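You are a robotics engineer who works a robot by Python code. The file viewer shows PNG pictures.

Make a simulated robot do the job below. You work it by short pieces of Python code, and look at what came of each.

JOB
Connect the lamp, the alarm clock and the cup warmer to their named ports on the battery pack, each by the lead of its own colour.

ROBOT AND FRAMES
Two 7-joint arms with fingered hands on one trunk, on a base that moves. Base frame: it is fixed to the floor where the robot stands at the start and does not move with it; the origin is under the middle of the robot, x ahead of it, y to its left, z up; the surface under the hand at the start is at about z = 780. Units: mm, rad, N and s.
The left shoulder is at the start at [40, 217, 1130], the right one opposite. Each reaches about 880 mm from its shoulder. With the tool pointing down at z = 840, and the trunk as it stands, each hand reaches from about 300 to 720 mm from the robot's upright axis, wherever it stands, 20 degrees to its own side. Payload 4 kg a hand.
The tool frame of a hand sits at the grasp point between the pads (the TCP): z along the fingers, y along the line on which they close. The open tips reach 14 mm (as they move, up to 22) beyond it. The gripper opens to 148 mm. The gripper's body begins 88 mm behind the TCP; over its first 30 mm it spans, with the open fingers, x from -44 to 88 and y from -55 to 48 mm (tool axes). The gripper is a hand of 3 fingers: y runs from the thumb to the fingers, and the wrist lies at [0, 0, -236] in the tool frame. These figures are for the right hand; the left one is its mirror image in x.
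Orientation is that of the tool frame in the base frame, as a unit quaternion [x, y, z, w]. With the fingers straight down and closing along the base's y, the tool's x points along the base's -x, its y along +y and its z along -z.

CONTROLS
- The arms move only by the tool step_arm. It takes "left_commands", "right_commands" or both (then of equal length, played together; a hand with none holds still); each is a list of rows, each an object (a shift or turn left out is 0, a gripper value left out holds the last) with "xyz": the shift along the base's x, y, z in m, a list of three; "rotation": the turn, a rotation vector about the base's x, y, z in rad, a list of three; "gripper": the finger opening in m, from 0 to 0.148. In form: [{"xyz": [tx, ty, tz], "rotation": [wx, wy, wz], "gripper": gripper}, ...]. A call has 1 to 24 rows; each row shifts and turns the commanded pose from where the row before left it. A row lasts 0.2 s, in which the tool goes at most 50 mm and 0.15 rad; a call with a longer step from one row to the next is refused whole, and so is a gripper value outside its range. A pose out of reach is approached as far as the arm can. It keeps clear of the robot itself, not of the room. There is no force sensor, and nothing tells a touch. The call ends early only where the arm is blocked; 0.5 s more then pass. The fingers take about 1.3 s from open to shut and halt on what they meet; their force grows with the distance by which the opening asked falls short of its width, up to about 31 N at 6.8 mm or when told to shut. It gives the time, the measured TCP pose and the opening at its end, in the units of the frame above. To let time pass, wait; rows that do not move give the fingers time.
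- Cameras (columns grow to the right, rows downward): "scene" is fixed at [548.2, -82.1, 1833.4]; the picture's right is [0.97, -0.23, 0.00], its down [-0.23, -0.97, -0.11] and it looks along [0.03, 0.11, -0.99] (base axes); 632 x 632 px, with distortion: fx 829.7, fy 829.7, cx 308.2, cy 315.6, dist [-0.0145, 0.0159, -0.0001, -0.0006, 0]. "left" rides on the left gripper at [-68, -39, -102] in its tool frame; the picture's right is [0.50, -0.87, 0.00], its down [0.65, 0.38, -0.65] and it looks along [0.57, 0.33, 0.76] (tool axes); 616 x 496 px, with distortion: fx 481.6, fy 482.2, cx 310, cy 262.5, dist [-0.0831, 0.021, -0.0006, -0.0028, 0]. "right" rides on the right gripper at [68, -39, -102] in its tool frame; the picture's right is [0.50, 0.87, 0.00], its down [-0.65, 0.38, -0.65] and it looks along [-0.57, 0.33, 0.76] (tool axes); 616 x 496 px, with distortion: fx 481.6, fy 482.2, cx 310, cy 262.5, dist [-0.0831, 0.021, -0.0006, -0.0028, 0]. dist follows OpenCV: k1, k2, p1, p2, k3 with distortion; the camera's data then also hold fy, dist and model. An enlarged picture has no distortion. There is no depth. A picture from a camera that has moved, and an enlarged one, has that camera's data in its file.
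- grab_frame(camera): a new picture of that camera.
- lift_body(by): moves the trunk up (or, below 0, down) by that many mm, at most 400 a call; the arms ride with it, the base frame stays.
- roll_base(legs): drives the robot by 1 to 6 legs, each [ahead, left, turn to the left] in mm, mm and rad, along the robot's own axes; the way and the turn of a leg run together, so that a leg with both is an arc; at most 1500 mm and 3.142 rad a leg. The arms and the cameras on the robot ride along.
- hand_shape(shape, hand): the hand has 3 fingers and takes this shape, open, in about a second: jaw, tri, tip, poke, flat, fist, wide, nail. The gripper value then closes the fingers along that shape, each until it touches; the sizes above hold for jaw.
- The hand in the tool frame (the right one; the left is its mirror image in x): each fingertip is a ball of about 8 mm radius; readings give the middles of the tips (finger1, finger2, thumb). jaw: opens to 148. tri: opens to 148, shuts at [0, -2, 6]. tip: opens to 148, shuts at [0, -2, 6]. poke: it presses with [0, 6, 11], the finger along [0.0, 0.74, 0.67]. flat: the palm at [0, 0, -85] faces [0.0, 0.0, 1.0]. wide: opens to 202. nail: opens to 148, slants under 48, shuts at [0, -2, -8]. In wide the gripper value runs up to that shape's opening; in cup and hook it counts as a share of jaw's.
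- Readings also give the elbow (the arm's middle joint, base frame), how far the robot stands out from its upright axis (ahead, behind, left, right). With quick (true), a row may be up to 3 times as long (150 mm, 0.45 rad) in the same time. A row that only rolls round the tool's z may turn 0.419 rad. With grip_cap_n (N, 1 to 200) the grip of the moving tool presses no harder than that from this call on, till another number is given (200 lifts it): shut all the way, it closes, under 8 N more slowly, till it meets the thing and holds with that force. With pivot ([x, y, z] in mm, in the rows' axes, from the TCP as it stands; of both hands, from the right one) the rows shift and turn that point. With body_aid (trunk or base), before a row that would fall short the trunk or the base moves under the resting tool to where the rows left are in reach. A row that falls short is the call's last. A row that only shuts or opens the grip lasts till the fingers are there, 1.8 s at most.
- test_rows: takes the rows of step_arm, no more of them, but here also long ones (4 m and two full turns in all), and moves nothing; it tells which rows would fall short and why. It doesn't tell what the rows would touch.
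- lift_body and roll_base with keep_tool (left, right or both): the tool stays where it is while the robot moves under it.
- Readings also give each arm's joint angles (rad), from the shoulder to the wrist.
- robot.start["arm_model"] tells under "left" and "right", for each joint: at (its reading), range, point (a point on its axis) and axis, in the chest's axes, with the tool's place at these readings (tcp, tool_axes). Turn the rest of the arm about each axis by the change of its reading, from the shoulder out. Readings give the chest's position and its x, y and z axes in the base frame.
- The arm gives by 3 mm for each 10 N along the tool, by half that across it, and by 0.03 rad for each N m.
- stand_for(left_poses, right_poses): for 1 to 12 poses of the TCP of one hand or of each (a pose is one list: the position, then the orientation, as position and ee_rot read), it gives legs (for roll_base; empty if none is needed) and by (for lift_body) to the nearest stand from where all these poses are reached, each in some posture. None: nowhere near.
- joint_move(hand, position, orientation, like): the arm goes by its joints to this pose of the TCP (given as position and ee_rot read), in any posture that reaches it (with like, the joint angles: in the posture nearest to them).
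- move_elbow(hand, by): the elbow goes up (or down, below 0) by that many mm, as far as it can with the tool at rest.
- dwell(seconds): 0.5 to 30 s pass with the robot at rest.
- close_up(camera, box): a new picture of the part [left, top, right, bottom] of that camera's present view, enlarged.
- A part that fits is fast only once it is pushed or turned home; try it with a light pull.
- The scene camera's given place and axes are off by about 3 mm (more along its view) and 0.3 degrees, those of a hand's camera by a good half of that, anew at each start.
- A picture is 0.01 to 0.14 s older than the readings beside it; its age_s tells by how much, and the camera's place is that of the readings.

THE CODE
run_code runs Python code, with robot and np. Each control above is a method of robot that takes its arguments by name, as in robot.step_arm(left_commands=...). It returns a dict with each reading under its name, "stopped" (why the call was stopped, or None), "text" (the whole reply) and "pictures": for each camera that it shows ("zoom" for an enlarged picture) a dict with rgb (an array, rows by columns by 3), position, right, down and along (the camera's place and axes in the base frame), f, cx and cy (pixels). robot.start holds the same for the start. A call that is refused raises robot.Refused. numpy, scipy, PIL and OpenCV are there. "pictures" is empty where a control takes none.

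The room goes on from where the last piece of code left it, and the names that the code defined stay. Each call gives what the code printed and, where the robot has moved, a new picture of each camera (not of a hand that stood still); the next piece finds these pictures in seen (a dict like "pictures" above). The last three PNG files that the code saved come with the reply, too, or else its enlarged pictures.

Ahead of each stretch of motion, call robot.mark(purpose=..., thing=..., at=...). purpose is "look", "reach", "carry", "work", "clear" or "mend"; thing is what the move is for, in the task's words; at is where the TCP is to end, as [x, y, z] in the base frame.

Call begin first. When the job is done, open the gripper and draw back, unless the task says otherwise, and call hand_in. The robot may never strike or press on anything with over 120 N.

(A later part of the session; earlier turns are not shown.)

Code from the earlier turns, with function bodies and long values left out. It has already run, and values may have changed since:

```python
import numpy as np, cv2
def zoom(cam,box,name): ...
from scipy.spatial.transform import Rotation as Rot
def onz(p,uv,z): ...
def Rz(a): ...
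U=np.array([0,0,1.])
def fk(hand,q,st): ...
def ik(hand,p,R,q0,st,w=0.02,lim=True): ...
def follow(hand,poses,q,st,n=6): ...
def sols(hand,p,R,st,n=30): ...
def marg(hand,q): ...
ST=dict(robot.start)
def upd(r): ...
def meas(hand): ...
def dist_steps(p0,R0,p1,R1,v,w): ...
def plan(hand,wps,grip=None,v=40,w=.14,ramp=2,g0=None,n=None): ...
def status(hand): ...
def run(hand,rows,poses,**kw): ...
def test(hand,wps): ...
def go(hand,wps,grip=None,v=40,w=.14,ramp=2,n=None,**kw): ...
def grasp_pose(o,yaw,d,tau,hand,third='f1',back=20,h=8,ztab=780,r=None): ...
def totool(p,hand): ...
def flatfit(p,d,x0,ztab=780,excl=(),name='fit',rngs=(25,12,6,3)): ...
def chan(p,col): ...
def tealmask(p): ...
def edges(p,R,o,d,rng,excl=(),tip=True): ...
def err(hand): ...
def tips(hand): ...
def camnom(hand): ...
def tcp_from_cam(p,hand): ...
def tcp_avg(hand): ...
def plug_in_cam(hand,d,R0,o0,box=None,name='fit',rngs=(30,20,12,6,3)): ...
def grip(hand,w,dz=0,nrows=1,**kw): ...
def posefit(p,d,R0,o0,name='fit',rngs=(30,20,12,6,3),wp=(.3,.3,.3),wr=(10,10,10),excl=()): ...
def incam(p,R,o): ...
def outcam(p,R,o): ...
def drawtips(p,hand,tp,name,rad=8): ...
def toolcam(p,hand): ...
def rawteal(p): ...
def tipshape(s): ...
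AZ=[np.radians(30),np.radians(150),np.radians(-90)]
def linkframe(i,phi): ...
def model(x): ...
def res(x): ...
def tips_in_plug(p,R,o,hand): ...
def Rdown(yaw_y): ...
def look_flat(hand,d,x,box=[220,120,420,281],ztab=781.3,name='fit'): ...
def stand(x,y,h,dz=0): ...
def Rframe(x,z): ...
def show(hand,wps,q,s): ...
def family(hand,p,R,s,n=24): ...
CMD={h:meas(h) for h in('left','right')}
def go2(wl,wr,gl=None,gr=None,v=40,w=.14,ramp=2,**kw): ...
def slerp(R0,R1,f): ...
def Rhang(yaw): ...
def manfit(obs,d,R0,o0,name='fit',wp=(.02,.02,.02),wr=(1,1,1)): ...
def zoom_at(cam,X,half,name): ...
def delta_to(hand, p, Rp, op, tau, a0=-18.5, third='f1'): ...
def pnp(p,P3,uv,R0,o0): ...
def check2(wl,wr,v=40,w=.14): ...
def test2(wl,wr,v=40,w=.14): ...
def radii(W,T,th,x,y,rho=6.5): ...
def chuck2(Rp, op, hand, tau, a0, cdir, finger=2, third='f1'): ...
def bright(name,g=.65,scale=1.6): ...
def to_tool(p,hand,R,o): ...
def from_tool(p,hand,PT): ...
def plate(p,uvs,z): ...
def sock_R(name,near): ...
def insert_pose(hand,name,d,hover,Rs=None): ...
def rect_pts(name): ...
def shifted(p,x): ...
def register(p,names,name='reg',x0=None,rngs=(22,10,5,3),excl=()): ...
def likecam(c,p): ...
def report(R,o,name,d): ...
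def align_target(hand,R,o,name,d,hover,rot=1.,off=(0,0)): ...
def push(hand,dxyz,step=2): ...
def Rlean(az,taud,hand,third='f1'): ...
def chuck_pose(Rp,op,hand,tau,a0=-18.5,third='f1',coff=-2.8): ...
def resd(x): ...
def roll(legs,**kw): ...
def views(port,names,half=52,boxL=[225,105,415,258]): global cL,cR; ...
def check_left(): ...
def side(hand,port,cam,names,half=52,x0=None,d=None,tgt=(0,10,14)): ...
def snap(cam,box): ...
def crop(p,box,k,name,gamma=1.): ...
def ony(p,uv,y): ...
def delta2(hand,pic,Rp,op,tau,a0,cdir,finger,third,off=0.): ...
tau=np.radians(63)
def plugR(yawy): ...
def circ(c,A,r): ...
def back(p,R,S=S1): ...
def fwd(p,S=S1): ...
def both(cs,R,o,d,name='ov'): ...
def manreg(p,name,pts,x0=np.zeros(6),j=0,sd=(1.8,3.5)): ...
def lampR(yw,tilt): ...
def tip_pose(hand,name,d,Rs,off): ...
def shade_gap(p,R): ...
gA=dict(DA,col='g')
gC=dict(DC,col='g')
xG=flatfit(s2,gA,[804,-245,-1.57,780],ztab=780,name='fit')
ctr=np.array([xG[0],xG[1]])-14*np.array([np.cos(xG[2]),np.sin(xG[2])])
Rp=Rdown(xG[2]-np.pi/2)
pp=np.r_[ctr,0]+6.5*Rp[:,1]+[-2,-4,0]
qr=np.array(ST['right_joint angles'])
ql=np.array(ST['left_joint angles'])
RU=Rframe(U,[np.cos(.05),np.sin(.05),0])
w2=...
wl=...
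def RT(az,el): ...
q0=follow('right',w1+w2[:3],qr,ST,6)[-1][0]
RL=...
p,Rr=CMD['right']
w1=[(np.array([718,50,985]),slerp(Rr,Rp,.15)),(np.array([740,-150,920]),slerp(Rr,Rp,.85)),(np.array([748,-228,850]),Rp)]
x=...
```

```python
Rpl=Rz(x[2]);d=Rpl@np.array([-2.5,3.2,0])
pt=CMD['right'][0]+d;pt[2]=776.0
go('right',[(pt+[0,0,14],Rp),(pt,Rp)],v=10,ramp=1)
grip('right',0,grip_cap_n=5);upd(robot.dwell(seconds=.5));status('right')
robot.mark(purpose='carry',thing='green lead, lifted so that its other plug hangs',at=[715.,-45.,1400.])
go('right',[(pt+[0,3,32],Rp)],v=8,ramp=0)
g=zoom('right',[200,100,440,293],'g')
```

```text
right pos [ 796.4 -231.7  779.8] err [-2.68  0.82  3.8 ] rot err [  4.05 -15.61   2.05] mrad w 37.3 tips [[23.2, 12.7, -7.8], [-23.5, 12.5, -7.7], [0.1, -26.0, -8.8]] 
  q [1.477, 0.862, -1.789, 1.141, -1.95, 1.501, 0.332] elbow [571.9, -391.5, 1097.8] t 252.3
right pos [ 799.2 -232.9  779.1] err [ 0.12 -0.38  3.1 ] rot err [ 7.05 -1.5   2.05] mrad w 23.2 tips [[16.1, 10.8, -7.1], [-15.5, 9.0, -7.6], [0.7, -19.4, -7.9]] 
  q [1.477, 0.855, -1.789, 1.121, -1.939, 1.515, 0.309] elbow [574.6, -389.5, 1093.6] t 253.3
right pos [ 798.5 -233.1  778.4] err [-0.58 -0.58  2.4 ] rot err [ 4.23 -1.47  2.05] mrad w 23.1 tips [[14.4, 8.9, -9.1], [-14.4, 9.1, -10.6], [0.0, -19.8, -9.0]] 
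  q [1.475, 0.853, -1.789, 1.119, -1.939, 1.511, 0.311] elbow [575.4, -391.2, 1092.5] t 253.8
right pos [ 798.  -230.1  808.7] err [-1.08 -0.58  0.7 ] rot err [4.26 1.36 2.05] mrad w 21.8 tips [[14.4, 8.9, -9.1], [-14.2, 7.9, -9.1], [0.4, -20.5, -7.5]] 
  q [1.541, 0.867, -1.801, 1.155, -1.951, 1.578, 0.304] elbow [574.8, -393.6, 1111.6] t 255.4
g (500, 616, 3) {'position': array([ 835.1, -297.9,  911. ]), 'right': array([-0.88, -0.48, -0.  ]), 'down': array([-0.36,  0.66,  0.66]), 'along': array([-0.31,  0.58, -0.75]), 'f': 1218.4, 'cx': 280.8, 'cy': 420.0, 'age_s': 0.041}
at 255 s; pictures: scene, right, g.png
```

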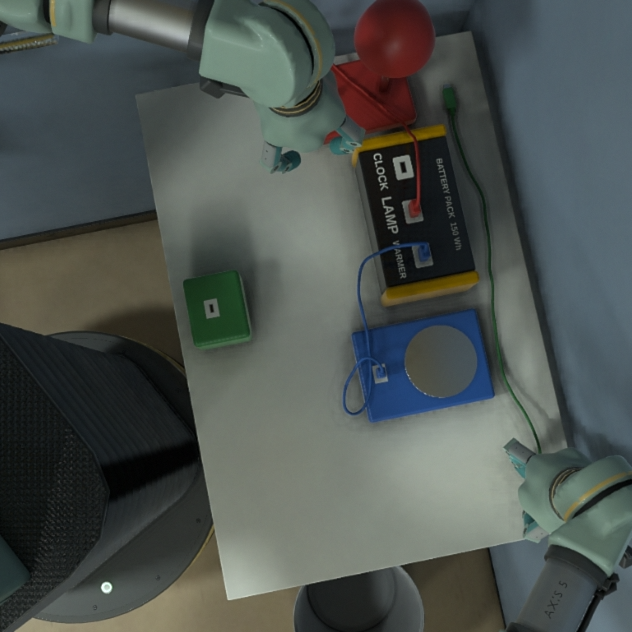

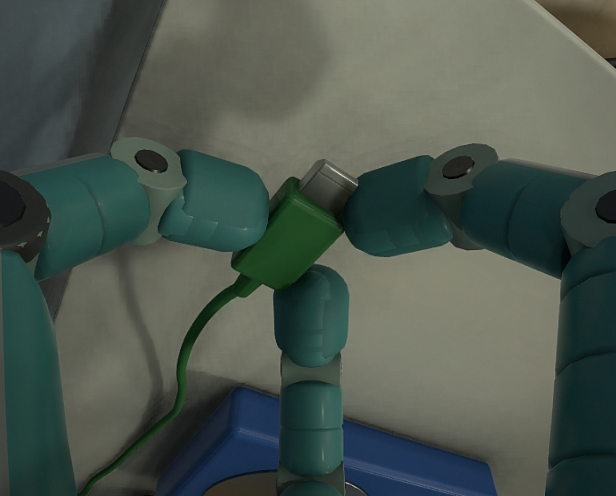

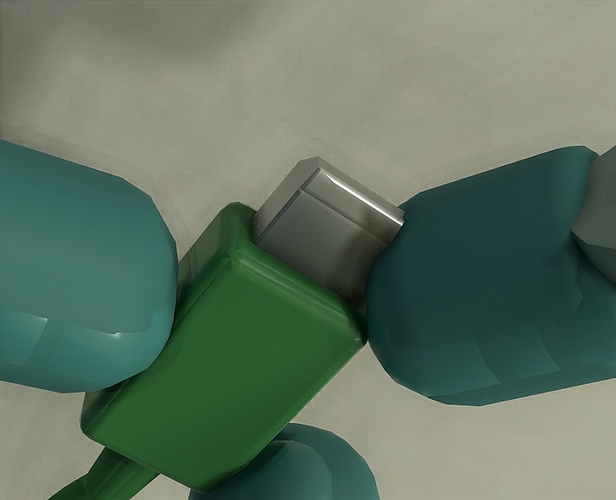

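```python
RU=RT(.1,20)
wr=[(np.array([801,-205,905]),Rp),(np.array([805,-130,1130]),slerp(Rp,RU,.6)),(np.array([800,-65,1345]),RU),(np.array([785,-55,1392]),RU),(np.array([715,-45,1400]),RU)]
show('right',wr,np.array(ST['right_joint angles']),ST)
if test('right',wr):
    rows,poses=plan('right',wr,None,28,.14,3)
    run('right',rows,poses)
```

```text
[ 801 -205  905] q [ 1.73  0.8  -1.84  1.12 -1.96  1.78  0.23] e 0.0 elbow [ 579.17 -373.55 1161.58] marg 0.72
   [ 805 -130 1130] q [ 2.25  0.64 -2.1   1.62 -2.4   1.8  -0.11] e 0.0 elbow [ 538.93 -341.34 1308.55] marg 0.46
   [ 800  -65 1345] q [ 2.51  0.58 -2.06  1.57 -2.43  1.51 -0.67] e 0.0 elbow [ 486.79 -346.03 1376.38] marg 0.43
   [ 785  -55 1392] q [ 2.56  0.51 -2.04  1.45 -2.35  1.54 -0.78] e 0.0 elbow [ 470.33 -328.83 1396.23] marg 0.41
   [ 715  -45 1400] q [ 2.67  0.48 -2.03  1.62 -2.33  1.67 -0.71] e 0.0 elbow [ 439.36 -334.31 1420.31] marg 0.3
every row is in reach
right pos [ 714.8  -47.1 1400.6] err [-0.2 -2.1  0.6] rot err [6.96 1.61 5.12] mrad w 22.2 tips [[15.9, 8.4, -7.4], [-15.2, 8.7, -9.0], [0.4, -20.5, -7.5]] 
  q [2.679, 0.494, -2.014, 1.632, -2.335, 1.686, -0.719] elbow [439.0, -340.2, 1421.2] t 262.5
at 263 s; pictures: scene, right
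```

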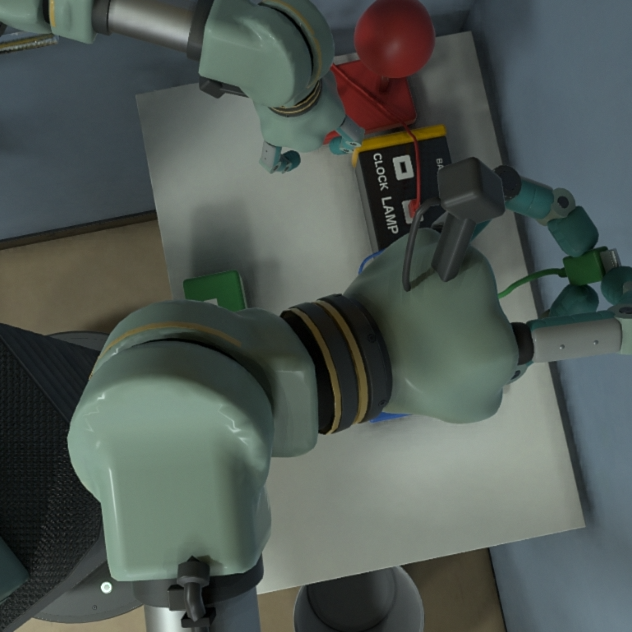

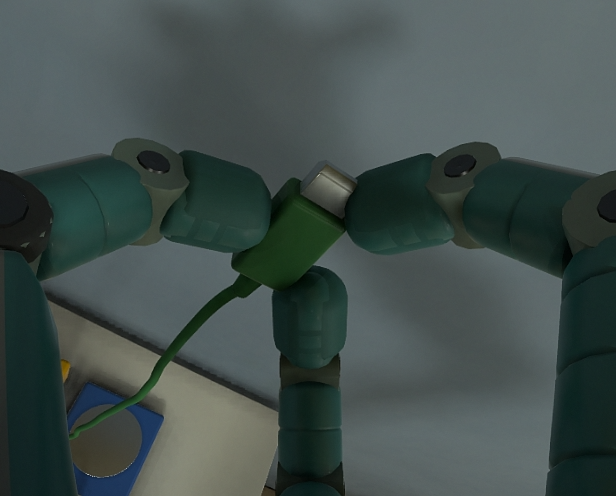

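```python
RL=Rlean(157,63,'left');R0=CMD['left'][1]
wl=[(np.array([600,110,965]),slerp(R0,RL,.4)),(np.array([605,10,945]),slerp(R0,RL,.85)),(np.array([652,-22,915]),RL)]
show('left',wl,np.array(ST['left_joint angles']),ST)
robot.mark(purpose='reach',thing='green lead, hanging small plug',at=[700.,-35.,902.])
if test('left',wl):
    go('left',wl,v=22,w=.1,grip=52)
    upd(robot.dwell(seconds=2))
    h=zoom('left',[250,80,510,289],'h1')
```

```text
[600 110 965] q [ 1.83  0.19 -1.74  1.51  2.1  -1.49 -0.63] e 0.0 elbow [ 328.4   303.32 1213.78] marg 0.59
   [605  10 945] q [ 1.73  0.08 -1.67  1.63  1.82 -1.38 -0.81] e 0.0 elbow [ 354.43  270.57 1182.85] marg 0.48
   [652 -22 915] q [ 1.62 -0.03 -1.65  1.42  1.72 -1.31 -1.07] e 0.0 elbow [ 374.65  233.85 1142.95] marg 0.37
every row is in reach
left pos [651.4 -20.9 913.5] err [-0.6  1.1 -1.5] rot err [-0.86  0.58  2.08] mrad w 51.4 tips [[-29.3, 17.4, 5.7], [29.6, 17.1, 5.9], [-0.5, -32.8, 6.3]] 
  q [1.635, -0.026, -1.655, 1.449, 1.719, -1.311, -1.045] elbow [374.9, 235.1, 1145.5] t 267.1
h1 (500, 616, 3) {'position': array([604.2,  72.6, 987.6]), 'right': array([0.91, 0.16, 0.39]), 'down': array([-0.22, -0.62,  0.76]), 'along': array([ 0.36, -0.77, -0.53]), 'f': 1112.7, 'cx': 139.7, 'cy': 435.4, 'age_s': 0.041}
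at 269 s; pictures: scene, left, h1.png
```

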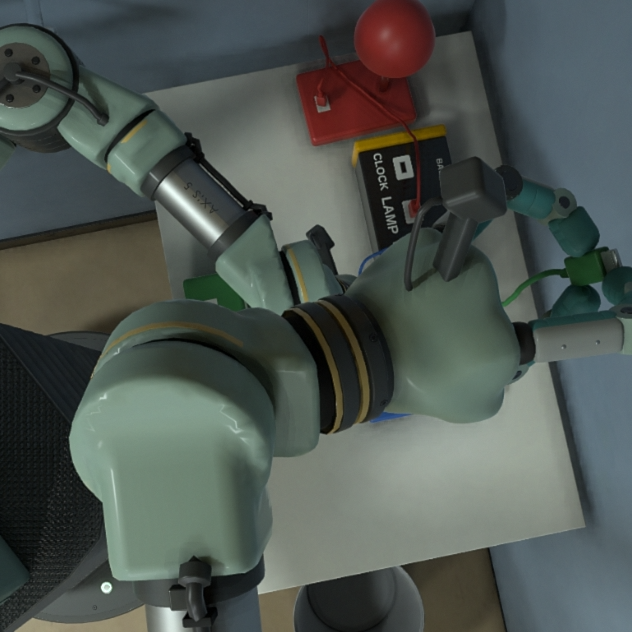

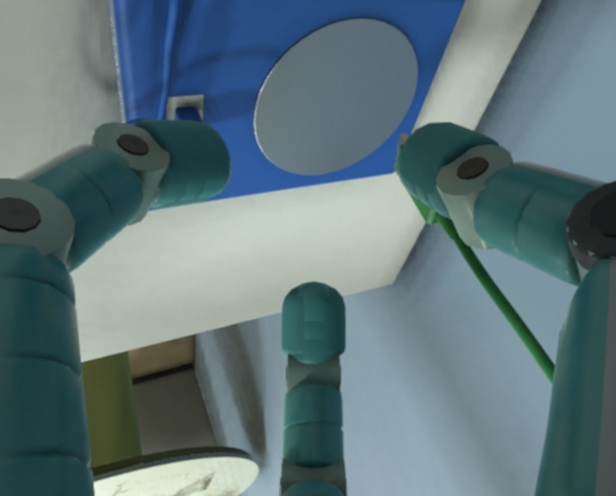

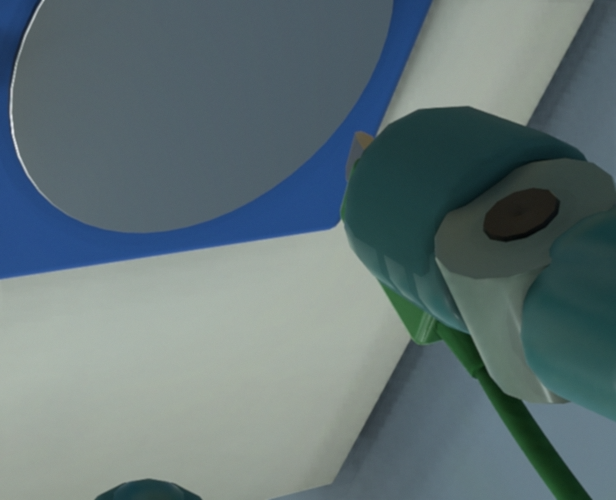

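```python
B=[(341,212),(345,196),(351,182),(383,288),(398,315),(413,340),(421,345),(438,340)]
T=[(356,132),(366,132),(373,137),(351,150),(346,170)]
R,o=manfit([(h,B,T)],gC,Rhang(np.radians(186)),np.array([703,-38,878.]),'fit',wp=(.1,.1,.1),wr=(5,5,5))
```

```text
o [708.3  -29.68 881.07] axis [ 0.05  0.09 -0.99] c [-0.99 -0.15 -0.06] yaw c deg -171.3 rms 0.54 sd [2.01 2.05 1.72 4.22 2.21 5.18]
at 269 s; pictures: fit.png
```

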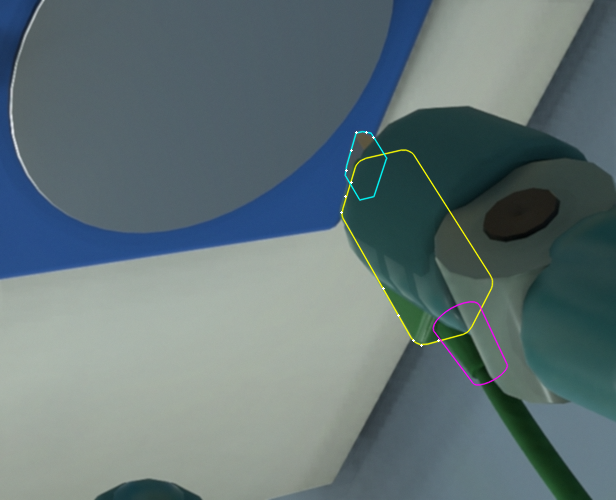

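```python
go('left',[(np.array([697,-27,906]),RL)],v=12);upd(robot.dwell(seconds=.5))
h=zoom('left',[200,90,440,283],'h1')
R3,o3=posefit(h,gC,R,o,'fit2',rngs=(40,25,12,6,3));print(o3,R3);t=tips_in_plug(h,R3,o3,'left');print(t,t.mean(0))
```

```text
left pos [696.6 -26.8 905. ] err [-0.4  0.2 -1. ] rot err [0.01 2.32 2.11] mrad w 51.4 tips [[-29.3, 17.4, 5.7], [29.6, 17.1, 5.9], [-0.5, -32.8, 6.3]] 
  q [1.587, -0.127, -1.621, 1.18, 1.749, -1.302, -1.234] elbow [383.5, 203.0, 1129.3] t 272.2
h1 (500, 616, 3) {'position': array([648.8,  67.6, 978.2]), 'right': array([0.91, 0.16, 0.39]), 'down': array([-0.22, -0.62,  0.75]), 'along': array([ 0.36, -0.77, -0.53]), 'f': 1216.6, 'cx': 280.9, 'cy': 445.4, 'age_s': 0.021}
fit [ -2.08  -3.35   6.95  12.65  -0.76 -67.68] med res 0.9266095198183066 n 66
[700.82 -27.62 882.98] [[-0.03  0.03 -1.  ]
 [ 0.69 -0.72 -0.04]
 [-0.72 -0.69 -0.01]]
[[  7.77 -10.47  28.75]
 [-40.39   6.91  -0.37]
 [ -2.93 -30.7  -24.41]] [-11.85 -11.42   1.32]
at 273 s; pictures: scene, left, h1.png, fit2.png
```

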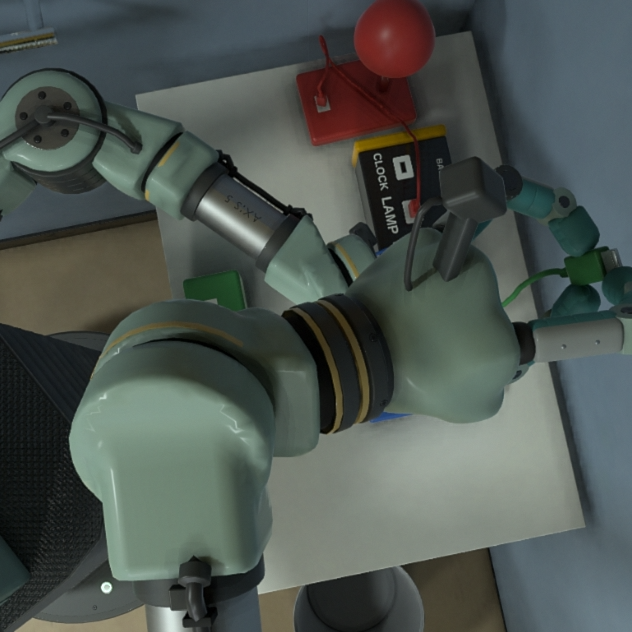

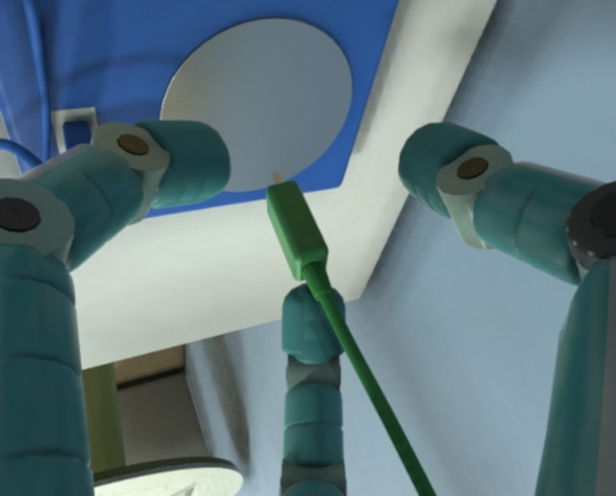

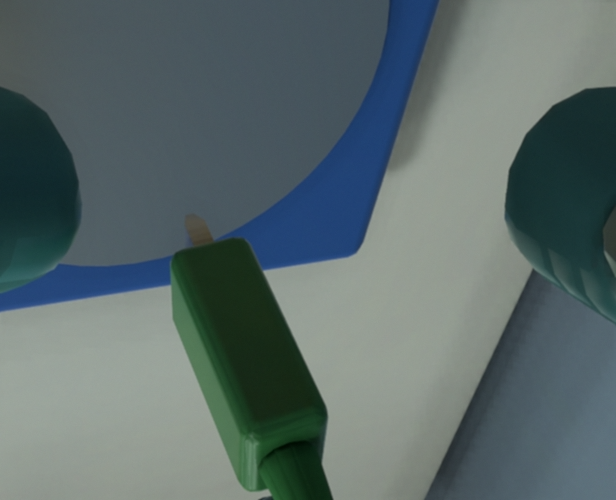

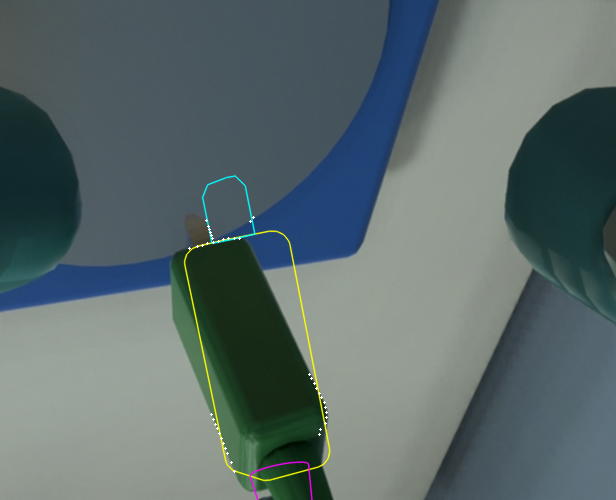

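```python
B=[(171,260),(178,251),(205,244),(236,238),(246,241),(285,323),(325,408),(327,425),(322,455),(172,290),(173,318),(205,398),(238,480),(247,490),(262,490)]
T=[(184,221),(191,214),(201,216),(208,229),(214,241),(190,240)]
R,o=manfit([(h,B,T)],gC,Rhang(np.radians(180)),np.array([696,-27,888.]),'fit')
t=tips_in_plug(h,R,o,'left');print(t,t.mean(0))
h2=zoom('left',[200,120,440,313],'h2')
R3,o3=posefit(h2,gC,R,o,'fit2',rngs=(8,5,3));print(o3,R3)
```

```text
o [698.64 -33.53 882.35] axis [ 0.05  0.03 -1.  ] c [-0.99 -0.15 -0.06] yaw c deg -171.3 rms 1.36 sd [0.48 0.44 0.22 1.3  0.76 1.84]
[[ -2.98 -21.6   23.96]
 [-25.65  26.63  -1.13]
 [-21.79 -23.41 -30.74]] [-16.81  -6.13  -2.64]
h2 (500, 616, 3) {'position': array([648.8,  67.6, 978.2]), 'right': array([0.91, 0.16, 0.39]), 'down': array([-0.22, -0.62,  0.75]), 'along': array([ 0.36, -0.77, -0.53]), 'f': 1221.1, 'cx': 281.0, 'cy': 368.6, 'age_s': 0.021}
fit [ 0.67  0.81 -0.15  0.66 -0.09  0.47] med res 0.06813341761017 n 145
[698.95 -34.29 881.66] [[ 0.05  0.15 -0.99]
 [ 0.03 -0.99 -0.14]
 [-1.   -0.02 -0.06]]
at 273 s; pictures: fit.png, h2.png, fit2.png
```

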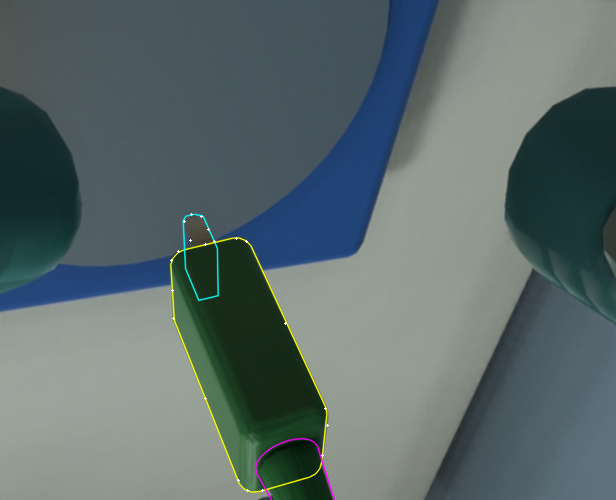

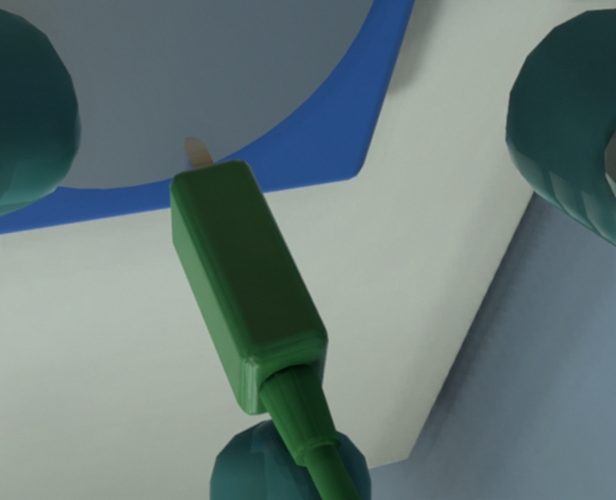

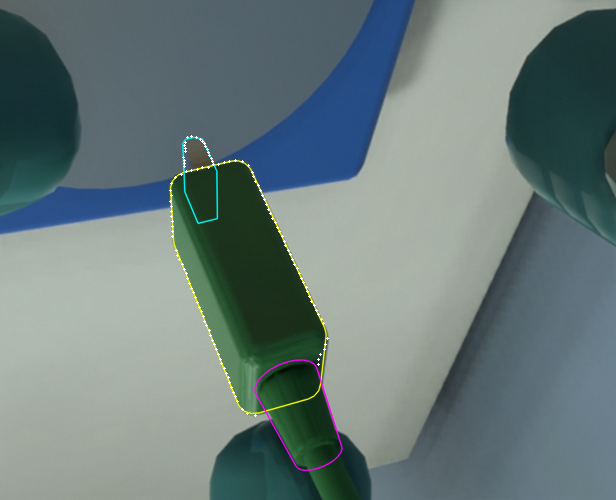

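```python
pg,Rg=delta2('left',h2,R3,o3,tau,-20,R3[:,1],1,'f1',0.3);print(pg,Rot.from_matrix(Rg@CMD['left'][1].T).as_rotvec())
go('left',[(pg,Rg)],v=4,w=.03,ramp=0,grip=32,n=5)
upd(robot.dwell(seconds=.8));status('left')
h=zoom('left',[200,100,440,293],'h1')
R4,o4=posefit(h,gC,R3,o3,'fit2',rngs=(20,12,6,3));print(o4,R4);t=tips_in_plug(h,R4,o4,'left');print(t,t.mean(0))
```

```text
[694.67 -35.14 907.93] [ 0.03 -0.06  0.07]
left pos [694.3 -33.6 907.5] err [-0.37  1.54 -0.43] rot err [-0.49  2.79 -5.33] mrad w 31.7 tips [[-18.6, 10.9, 4.5], [17.7, 11.4, 5.3], [-0.2, -23.0, 4.9]] 
  q [1.637, -0.141, -1.705, 1.258, 1.663, -1.248, -1.056] elbow [386.0, 197.6, 1147.4] t 274.2
left pos [694.3 -33.6 907.4] err [-0.37  1.54 -0.53] rot err [ 0.23  5.05 -4.42] mrad w 32.2 tips [[-21.9, 11.5, 5.9], [21.7, 12.6, 6.1], [-0.6, -24.0, 5.9]] 
  q [1.635, -0.141, -1.705, 1.258, 1.663, -1.248, -1.056] elbow [386.5, 197.1, 1143.1] t 275.0
h1 (500, 616, 3) {'position': array([636.6,  53.5, 978.6]), 'right': array([0.87, 0.21, 0.45]), 'down': array([-0.22, -0.65,  0.73]), 'along': array([ 0.44, -0.73, -0.52]), 'f': 1218.4, 'cx': 280.8, 'cy': 420.0, 'age_s': 0.042}
fit [ 1.73  2.61  1.41  1.34 -0.55 -0.1 ] med res 0.07563380811058096 n 132
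[698.03 -37.02 879.81] [[ 0.05  0.13 -0.99]
 [ 0.03 -0.99 -0.13]
 [-1.   -0.02 -0.05]]
[[ -9.65 -12.46  18.04]
 [-26.44  22.74  -1.48]
 [-26.15 -16.02 -19.76]] [-20.74  -1.91  -1.07]
at 275 s; pictures: scene, left, h1.png, fit2.png
```

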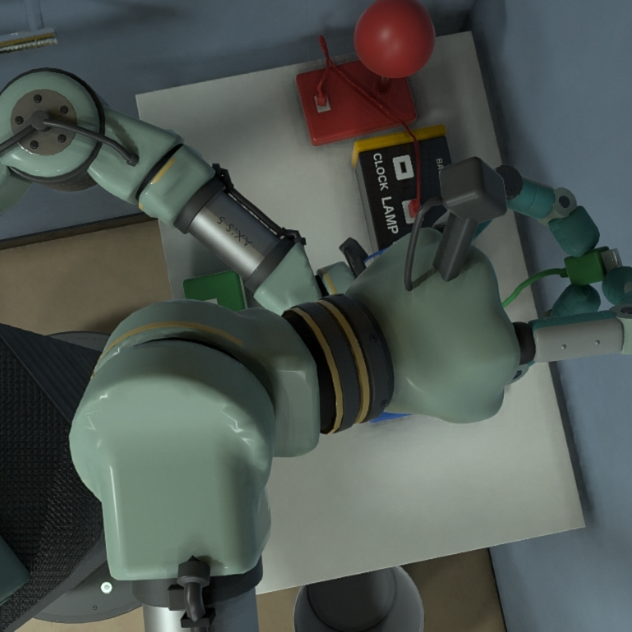

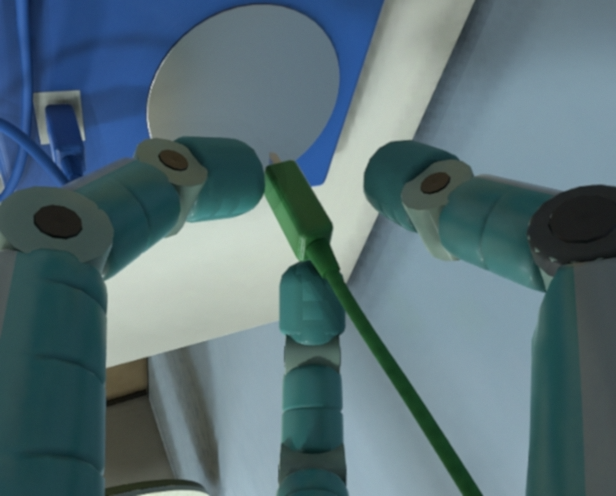

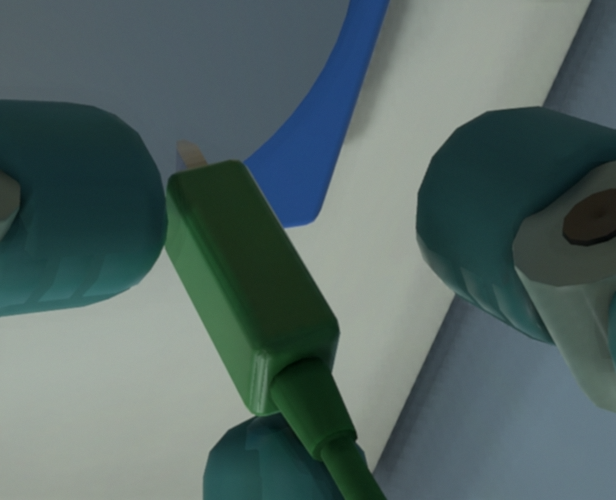

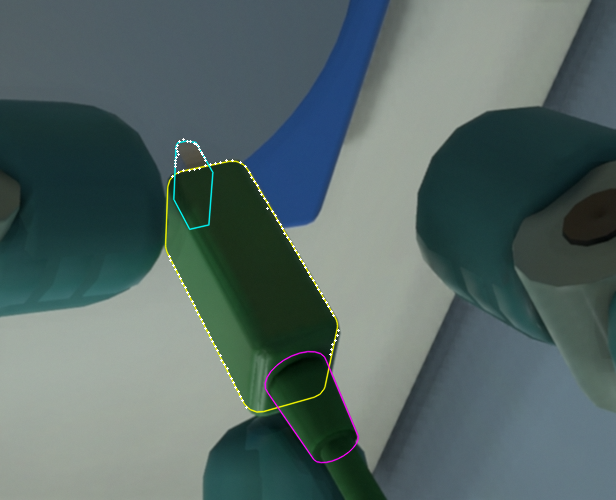

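```python
pg=CMD['left'][0]+R4@np.array([.3,1.7,1.])
go('left',[(pg,None)],v=3,ramp=0,grip=27,n=2)
grip('left',0,grip_cap_n=6);upd(robot.dwell(seconds=.5));status('left')
h=zoom('left',[220,115,400,285],'h1')
```

```text
left pos [693.9 -36.2 907.4] err [-0.02  0.75 -0.14] rot err [ 0.23  5.05 -4.42] mrad w 25.1 tips [[-12.4, 7.6, 3.8], [13.0, 8.0, 4.2], [0.1, -17.8, 4.5]] 
  q [1.635, -0.141, -1.705, 1.26, 1.662, -1.248, -1.052] elbow [386.7, 195.5, 1141.1] t 276.0
left pos [693.9 -36.2 907.5] err [-0.02  0.75 -0.04] rot err [ 0.23  5.05 -4.42] mrad w 9.6 tips [[-10.7, 6.9, 5.6], [8.3, 4.2, 5.2], [0.3, -11.6, 5.4]] 
  q [1.635, -0.141, -1.705, 1.26, 1.662, -1.248, -1.052] elbow [386.7, 195.5, 1141.1] t 277.3
left pos [693.9 -36.2 907.4] err [-0.02  0.75 -0.14] rot err [ 0.23  5.05 -4.42] mrad w 9.6 tips [[-10.7, 6.9, 5.6], [8.3, 4.2, 5.2], [0.3, -11.6, 5.4]] 
  q [1.635, -0.141, -1.705, 1.26, 1.662, -1.248, -1.052] elbow [386.7, 195.5, 1141.1] t 277.8
h1 (500, 616, 3) {'position': array([636.2,  53.5, 978. ]), 'right': array([0.87, 0.21, 0.45]), 'down': array([-0.22, -0.65,  0.73]), 'along': array([ 0.44, -0.73, -0.52]), 'f': 1405.2, 'cx': 307.0, 'cy': 434.5, 'age_s': 0.042}
at 278 s; pictures: scene, left, h1.png
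```

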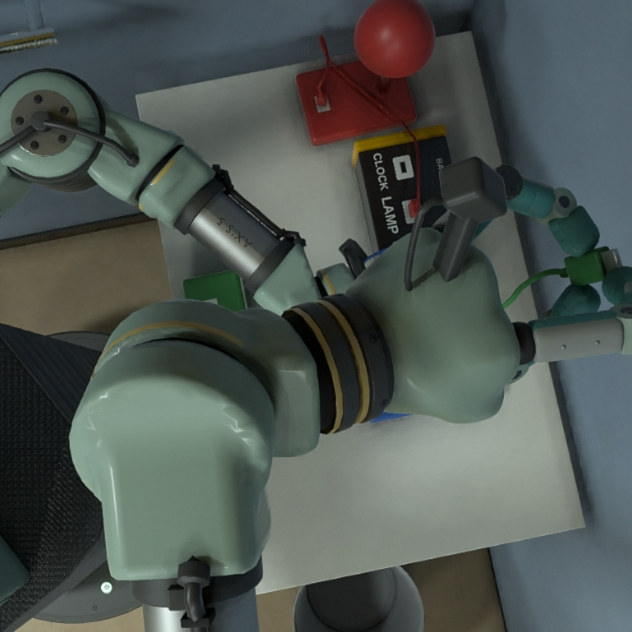

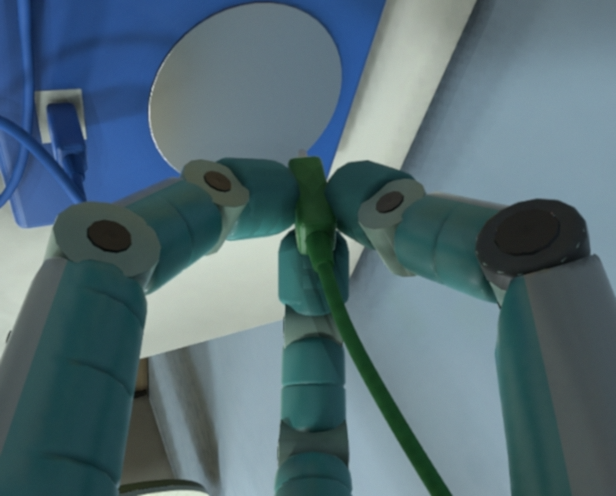

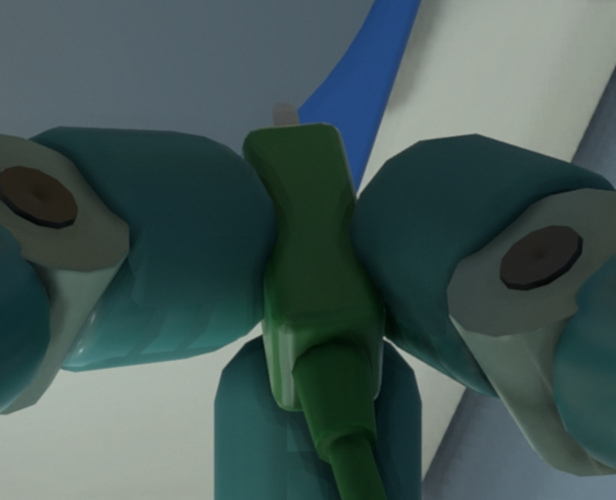

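```python
grip('left',0,grip_cap_n=10)
h=zoom('left',[220,115,400,285],'h1')
RLc=CMD['left'][1];RLt=Rz(np.radians(42))@RLc;RRc=Rlean(210,63,'right')
wl=[(np.array([645,15,985]),RLc),(np.array([585,60,1130]),slerp(RLc,RLt,.2)),(np.array([560,50,1240]),slerp(RLc,RLt,.6)),(np.array([558,15,1275]),RLt)]
wr=[(np.array([745,-115,1290]),slerp(RU,RRc,.2)),(np.array([735,-150,1130]),slerp(RU,RRc,.55)),(np.array([645,-90,1000]),slerp(RU,RRc,.9)),(np.array([550,8,932]),RRc)]
check2(wl,wr,v=30);test2(wl,wr,v=30)
show('left',wl,np.array(ST['left_joint angles']),ST);show('right',wr,np.array(ST['right_joint angles']),ST)
```

```text
left pos [693.9 -36.2 907.4] err [-0.02  0.75 -0.14] rot err [ 0.23  5.05 -4.42] mrad w 9.6 tips [[-9.5, 5.0, 5.0], [8.1, 3.4, 4.9], [0.3, -11.6, 5.4]] 
  q [1.635, -0.141, -1.705, 1.26, 1.662, -1.248, -1.052] elbow [386.7, 195.5, 1141.1] t 278.3
h1 (500, 616, 3) {'position': array([636.2,  53.5, 978. ]), 'right': array([0.87, 0.21, 0.45]), 'down': array([-0.22, -0.65,  0.73]), 'along': array([ 0.44, -0.73, -0.52]), 'f': 1405.2, 'cx': 307.0, 'cy': 434.5, 'age_s': 0.038}
rows 24 tcp dist [493. 480. 456. 422. 391. 364. 339. 309. 282. 260. 246. 239. 235. 225. 222. 221. 227. 241. 259. 273. 291. 303. 321. 335. 343.] 
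min arm gap 156.4011913282323 max left elbow y 284.91553188002786 ik err [0. 0.] margins [0.19 0.23]
['every row is in reach']
   [645  15 985] q [ 1.79  0.05 -1.66  1.52  1.8  -1.33 -0.98] e 0.0 elbow [ 353.91  259.02 1202.29] marg 0.46
   [ 585   60 1130] q [ 2.11  0.2  -1.62  1.63  2.14 -1.51 -0.83] e 0.0 elbow [ 289.82  285.32 1310.97] marg 0.6
   [ 560   50 1240] q [ 2.4   0.09 -1.67  1.42  2.46 -1.71 -0.6 ] e 0.0 elbow [ 251.39  222.26 1392.39] marg 0.4
   [ 558   15 1275] q [ 2.54 -0.11 -1.79  1.16  2.68 -1.85 -0.37] e 0.0 elbow [ 247.16  137.47 1417.71] marg 0.19
   [ 745 -115 1290] q [ 2.57  0.64 -2.08  1.79 -2.43  1.79 -0.26] e 0.0 elbow [ 473.73 -376.65 1374.85] marg 0.4
   [ 735 -150 1130] q [ 2.29  0.82 -1.96  1.92 -2.43  1.92  0.49] e 0.0 elbow [ 524.8  -406.33 1292.06] marg 0.43
   [ 645  -90 1000] q [ 1.86  0.87 -1.64  2.16 -2.4   1.87  1.49] e 0.0 elbow [ 563.36 -400.52 1195.04] marg 0.35
   [550   8 932] q [ 1.64  0.58 -1.59  2.29 -2.61  1.93  2.07] e 0.0 elbow [ 590.35 -291.14 1146.53] marg 0.23
at 278 s; pictures: scene, h1.png
```

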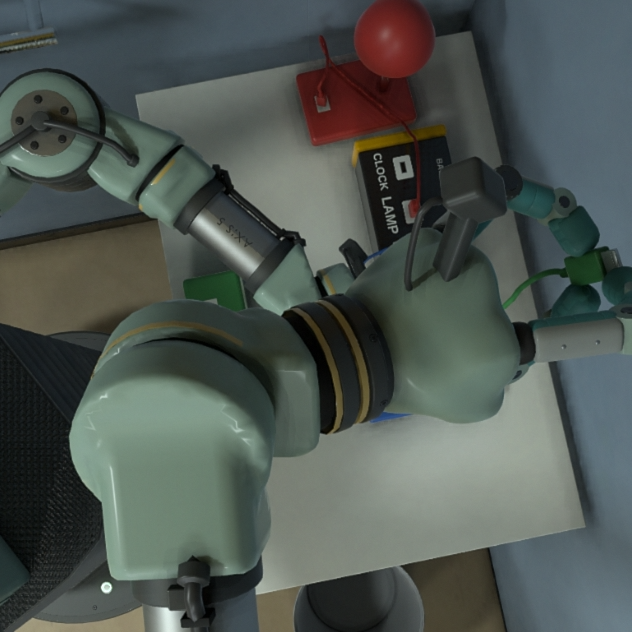

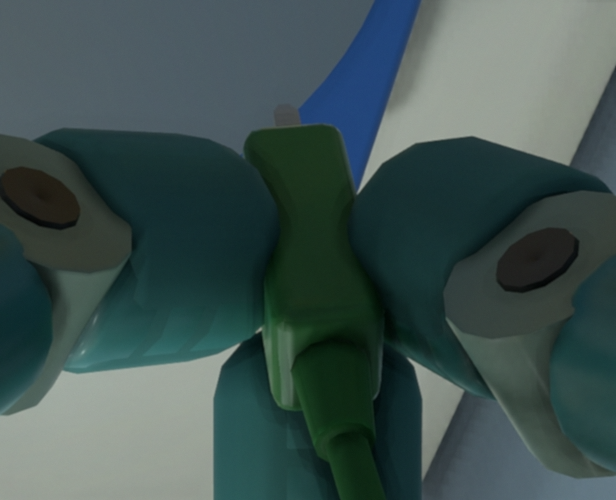

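```python
robot.mark(purpose='carry',thing='green lead: raise the small plug so that the large plug can hang',at=[558.,15.,1275.])
r=go2(wl,wr,v=30)
```

```text
left pos [ 556.8   14.9 1276.4] err [-1.2 -0.1  1.4] rot err [-3.39 -2.71 -0.7 ] mrad w 9.6 tips [[-10.6, 7.1, 5.0], [6.8, 3.5, 4.4], [0.3, -11.6, 5.4]] 
  q [2.545, -0.098, -1.763, 1.199, 2.662, -1.861, -0.335] elbow [247.0, 144.5, 1422.8] t 283.7
right pos [551.    7.4 933.5] err [ 1.  -0.6  1.5] rot err [ 0.91 -0.94  7.25] mrad w 22.2 tips [[15.2, 8.5, -8.2], [-15.5, 8.2, -9.1], [0.2, -19.7, -8.6]] 
  q [1.642, 0.578, -1.588, 2.313, -2.62, 1.948, 2.082] elbow [590.8, -290.3, 1151.9] t 283.7
at 284 s; pictures: scene, right, left
```

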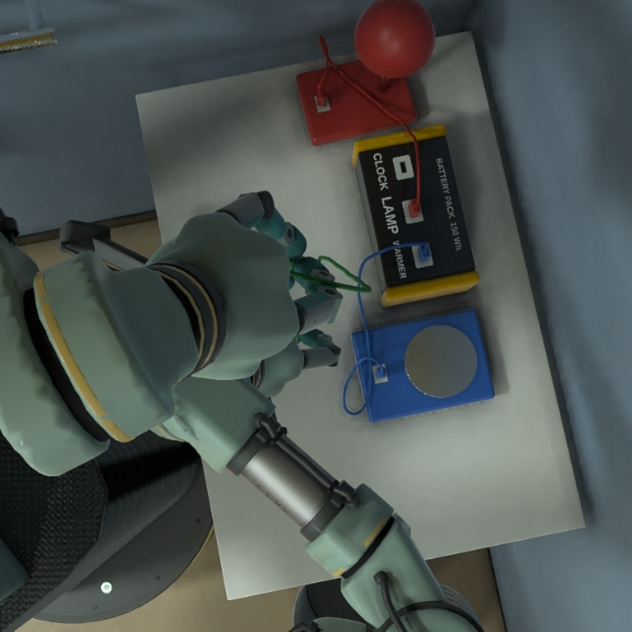

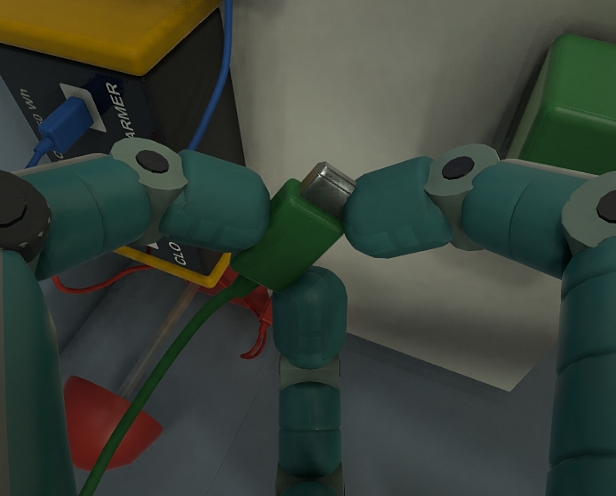

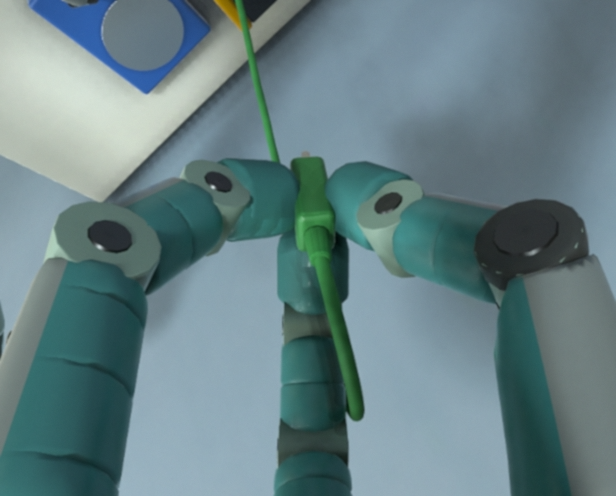

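```python
robot.mark(purpose='reach',thing='green lead, hanging large plug',at=[575.,20.,868.])
upd(robot.hand_shape(shape='jaw',hand='right'))
go('right',[(np.array([545,0,895]),RRc)],v=12)
upd(robot.dwell(seconds=3))
```

```text
right pos [544.4  -1.  895.1] err [-0.6 -1.   0.1] rot err [ 0.12  1.17 -2.87] mrad w 147.5 tips [[70.5, 40.0, 6.2], [-71.0, 40.9, 6.2], [-1.0, -81.1, 5.2]] 
  q [1.566, 0.59, -1.644, 2.346, -2.724, 1.934, 2.133] elbow [592.0, -295.1, 1126.2] t 286.6
at 290 s; pictures: scene, right
```

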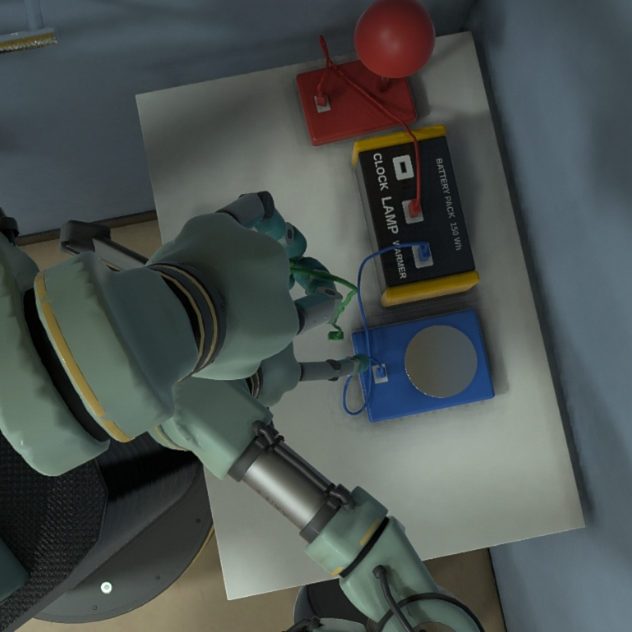

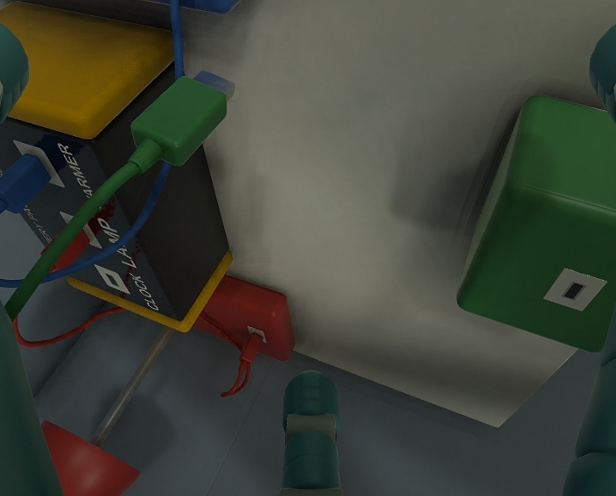

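```python
h=zoom('right',[100,50,270,187],'h1');hs=zoom('scene',[305,300,375,370],'s2')
```

```text
h1 (500, 616, 3) {'position': array([ 507.3, -100.4,  967.8]), 'right': array([-0.92,  0.05, -0.39]), 'down': array([-0.29,  0.59,  0.75]), 'along': array([ 0.27,  0.81, -0.53]), 'f': 1691.6, 'cx': 756.3, 'cy': 765.7, 'age_s': 0.029}
s2 (632, 632, 3) {'position': array([ 548.2,  -82.1, 1833.4]), 'right': array([ 0.97, -0.23,  0.  ]), 'down': array([-0.23, -0.97, -0.11]), 'along': array([ 0.03,  0.11, -0.99]), 'f': 7483.2, 'cx': 28.9, 'cy': 140.7, 'age_s': 0.046}
at 290 s; pictures: h1.png, s2.png
```

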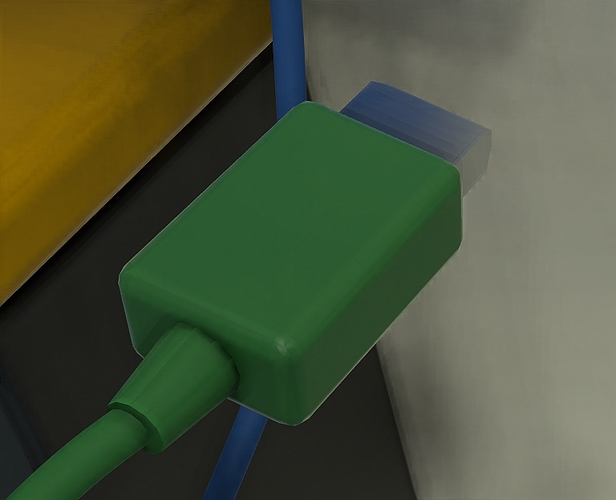

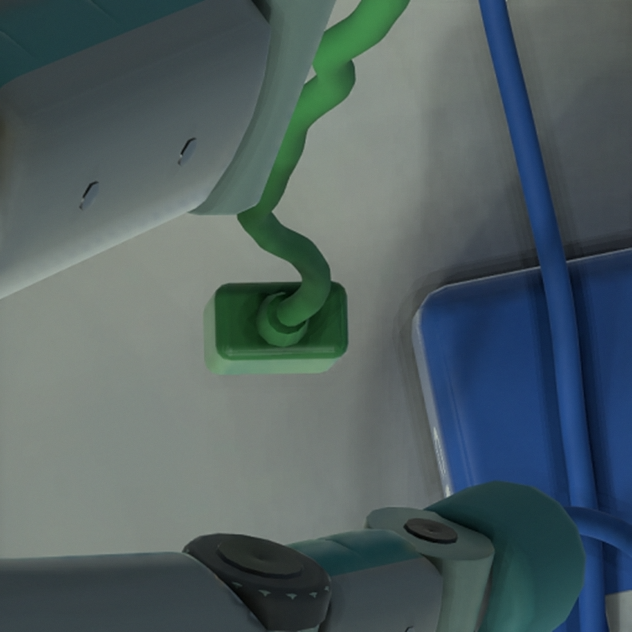

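```python
B=[(298,103),(309,101),(380,130),(450,163),(460,173),(462,210),(461,248),(385,330),(310,414),(298,425),(285,423),(235,401),(135,352),(119,283),(124,267),(210,188)]
T=[(374,81),(430,102),(490,131),(490,158),(486,172),(466,195),(342,111)]
R,o=manfit([(h,B,T)],gA,Rhang(np.radians(-103)),np.array([597,-7,845.]),'fit')
R2,o2=posefit(h,gA,R,o,'fit2',rngs=(8,5,3));print(o2,R2)
print('overhead',onz(hs,(281,322),o2[2]+28),o2-28*R2[:,0])
cd=R2[:,1]*np.sign(-R2[0,1])
dL=np.array([-25,20,12.])
pg,Rg=delta2('right',h,R2,o2+dL,tau,-19.5,cd,1,'f1',1.5);print(pg,Rot.from_matrix(Rg@CMD['right'][1].T).as_rotvec())
gapdir=Rz(np.radians(-60))@cd;gapdir[2]=0
p0,R0=CMD['right']
wr=[(p0+[12,-14,0],slerp(R0,Rg,.45)),(pg-18*gapdir+[0,0,4],Rg)]
wl=[(CMD['left'][0]+dL,CMD['left'][1])]
def fingers(p,R,wd):
    r=8+wd/2;pts=[]
    for a in AZ:
        e=np.array([np.cos(a),np.sin(a),0]);K=[e*33+[0,0,-88],e*(40+.22*wd)+[0,0,-42],e*r+[0,0,6]]
        pts.append(np.vstack([np.linspace(K[0],K[1],8),np.linspace(K[1],K[2],8)])@R.T+p)
    return pts
n=16;pa=plan('left',wl,None,n=n)[1];pb=plan('right',wr,None,n=n)[1]
for i,(a_,b_) in enumerate(zip(pa,pb)):
    c=(o2-28*R2[:,0]+a_[0]-pa[0][0])[:2];wd=max(56,146-92*i/8)
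    print(i,[int(np.linalg.norm(F[:,:2]-c,axis=1).min()) for F in fingers(*b_,wd)],int(np.linalg.norm((b_[0]-95*b_[1][:,2])[:2]-c)),end=' | ')
check2(wl,wr);show('right',wr+[(pg,Rg)],np.array(ST['right_joint angles']),ST)
```

```text
o [594.39 -10.41 860.25] axis [-0.03  0.02 -1.  ] c [-0.21 -0.98 -0.02] yaw c deg -101.9 rms 0.81 sd [0.33 0.18 0.3  1.3  0.79 0.56]
fit [ 0.19  0.29 -0.25  0.2   0.54  0.78] med res 0.47941731848278835 n 270
[594.73 -10.22 860.05] [[-0.02  0.98 -0.21]
 [ 0.03 -0.21 -0.98]
 [-1.   -0.02 -0.02]]
overhead [598.46  -7.05 888.05] [595.25 -10.92 888.04]
[570.48   7.85 897.04] [ 0.03 -0.    1.31]
0 [112, 89, 33] 88 | 1 [106, 87, 30] 86 | 2 [98, 84, 27] 83 | 3 [89, 80, 24] 79 | 4 [81, 76, 22] 75 | 5 [73, 70, 19] 73 | 6 [66, 62, 17] 70 | 7 [59, 55, 15] 69 | 8 [52, 48, 14] 67 | 9 [50, 46, 16] 64 | 10 [47, 43, 19] 62 | 11 [46, 40, 21] 61 | 12 [45, 37, 24] 61 | 13 [45, 35, 27] 61 | 14 [46, 32, 29] 62 | 15 [47, 31, 31] 64 | 16 [47, 30, 32] 64 | rows 12 tcp dist [381. 381. 382. 383. 385. 387. 388. 388. 389. 389. 390. 391. 391.] 
min arm gap 211.52006136308768 max left elbow y 164.59903959849294 ik err [0. 0.] margins [0.18 0.14]
   [557. -14. 895.] q [ 1.52  0.84 -1.59  2.29 -2.41  1.44  1.51] e 0.0 elbow [ 576.5 -384.3 1112.3] marg 0.23
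   [576.03  -9.27 901.04] q [ 1.53  0.87 -1.58  1.96 -1.8   1.26  0.38] e 0.0 elbow [ 573.28 -395.04 1116.39] marg 0.56
   [570.48   7.85 897.04] q [ 1.52  0.82 -1.58  1.95 -1.82  1.25  0.43] e 0.0 elbow [ 578.1  -378.97 1113.71] marg 0.57
at 290 s; pictures: fit.png, fit2.png
```

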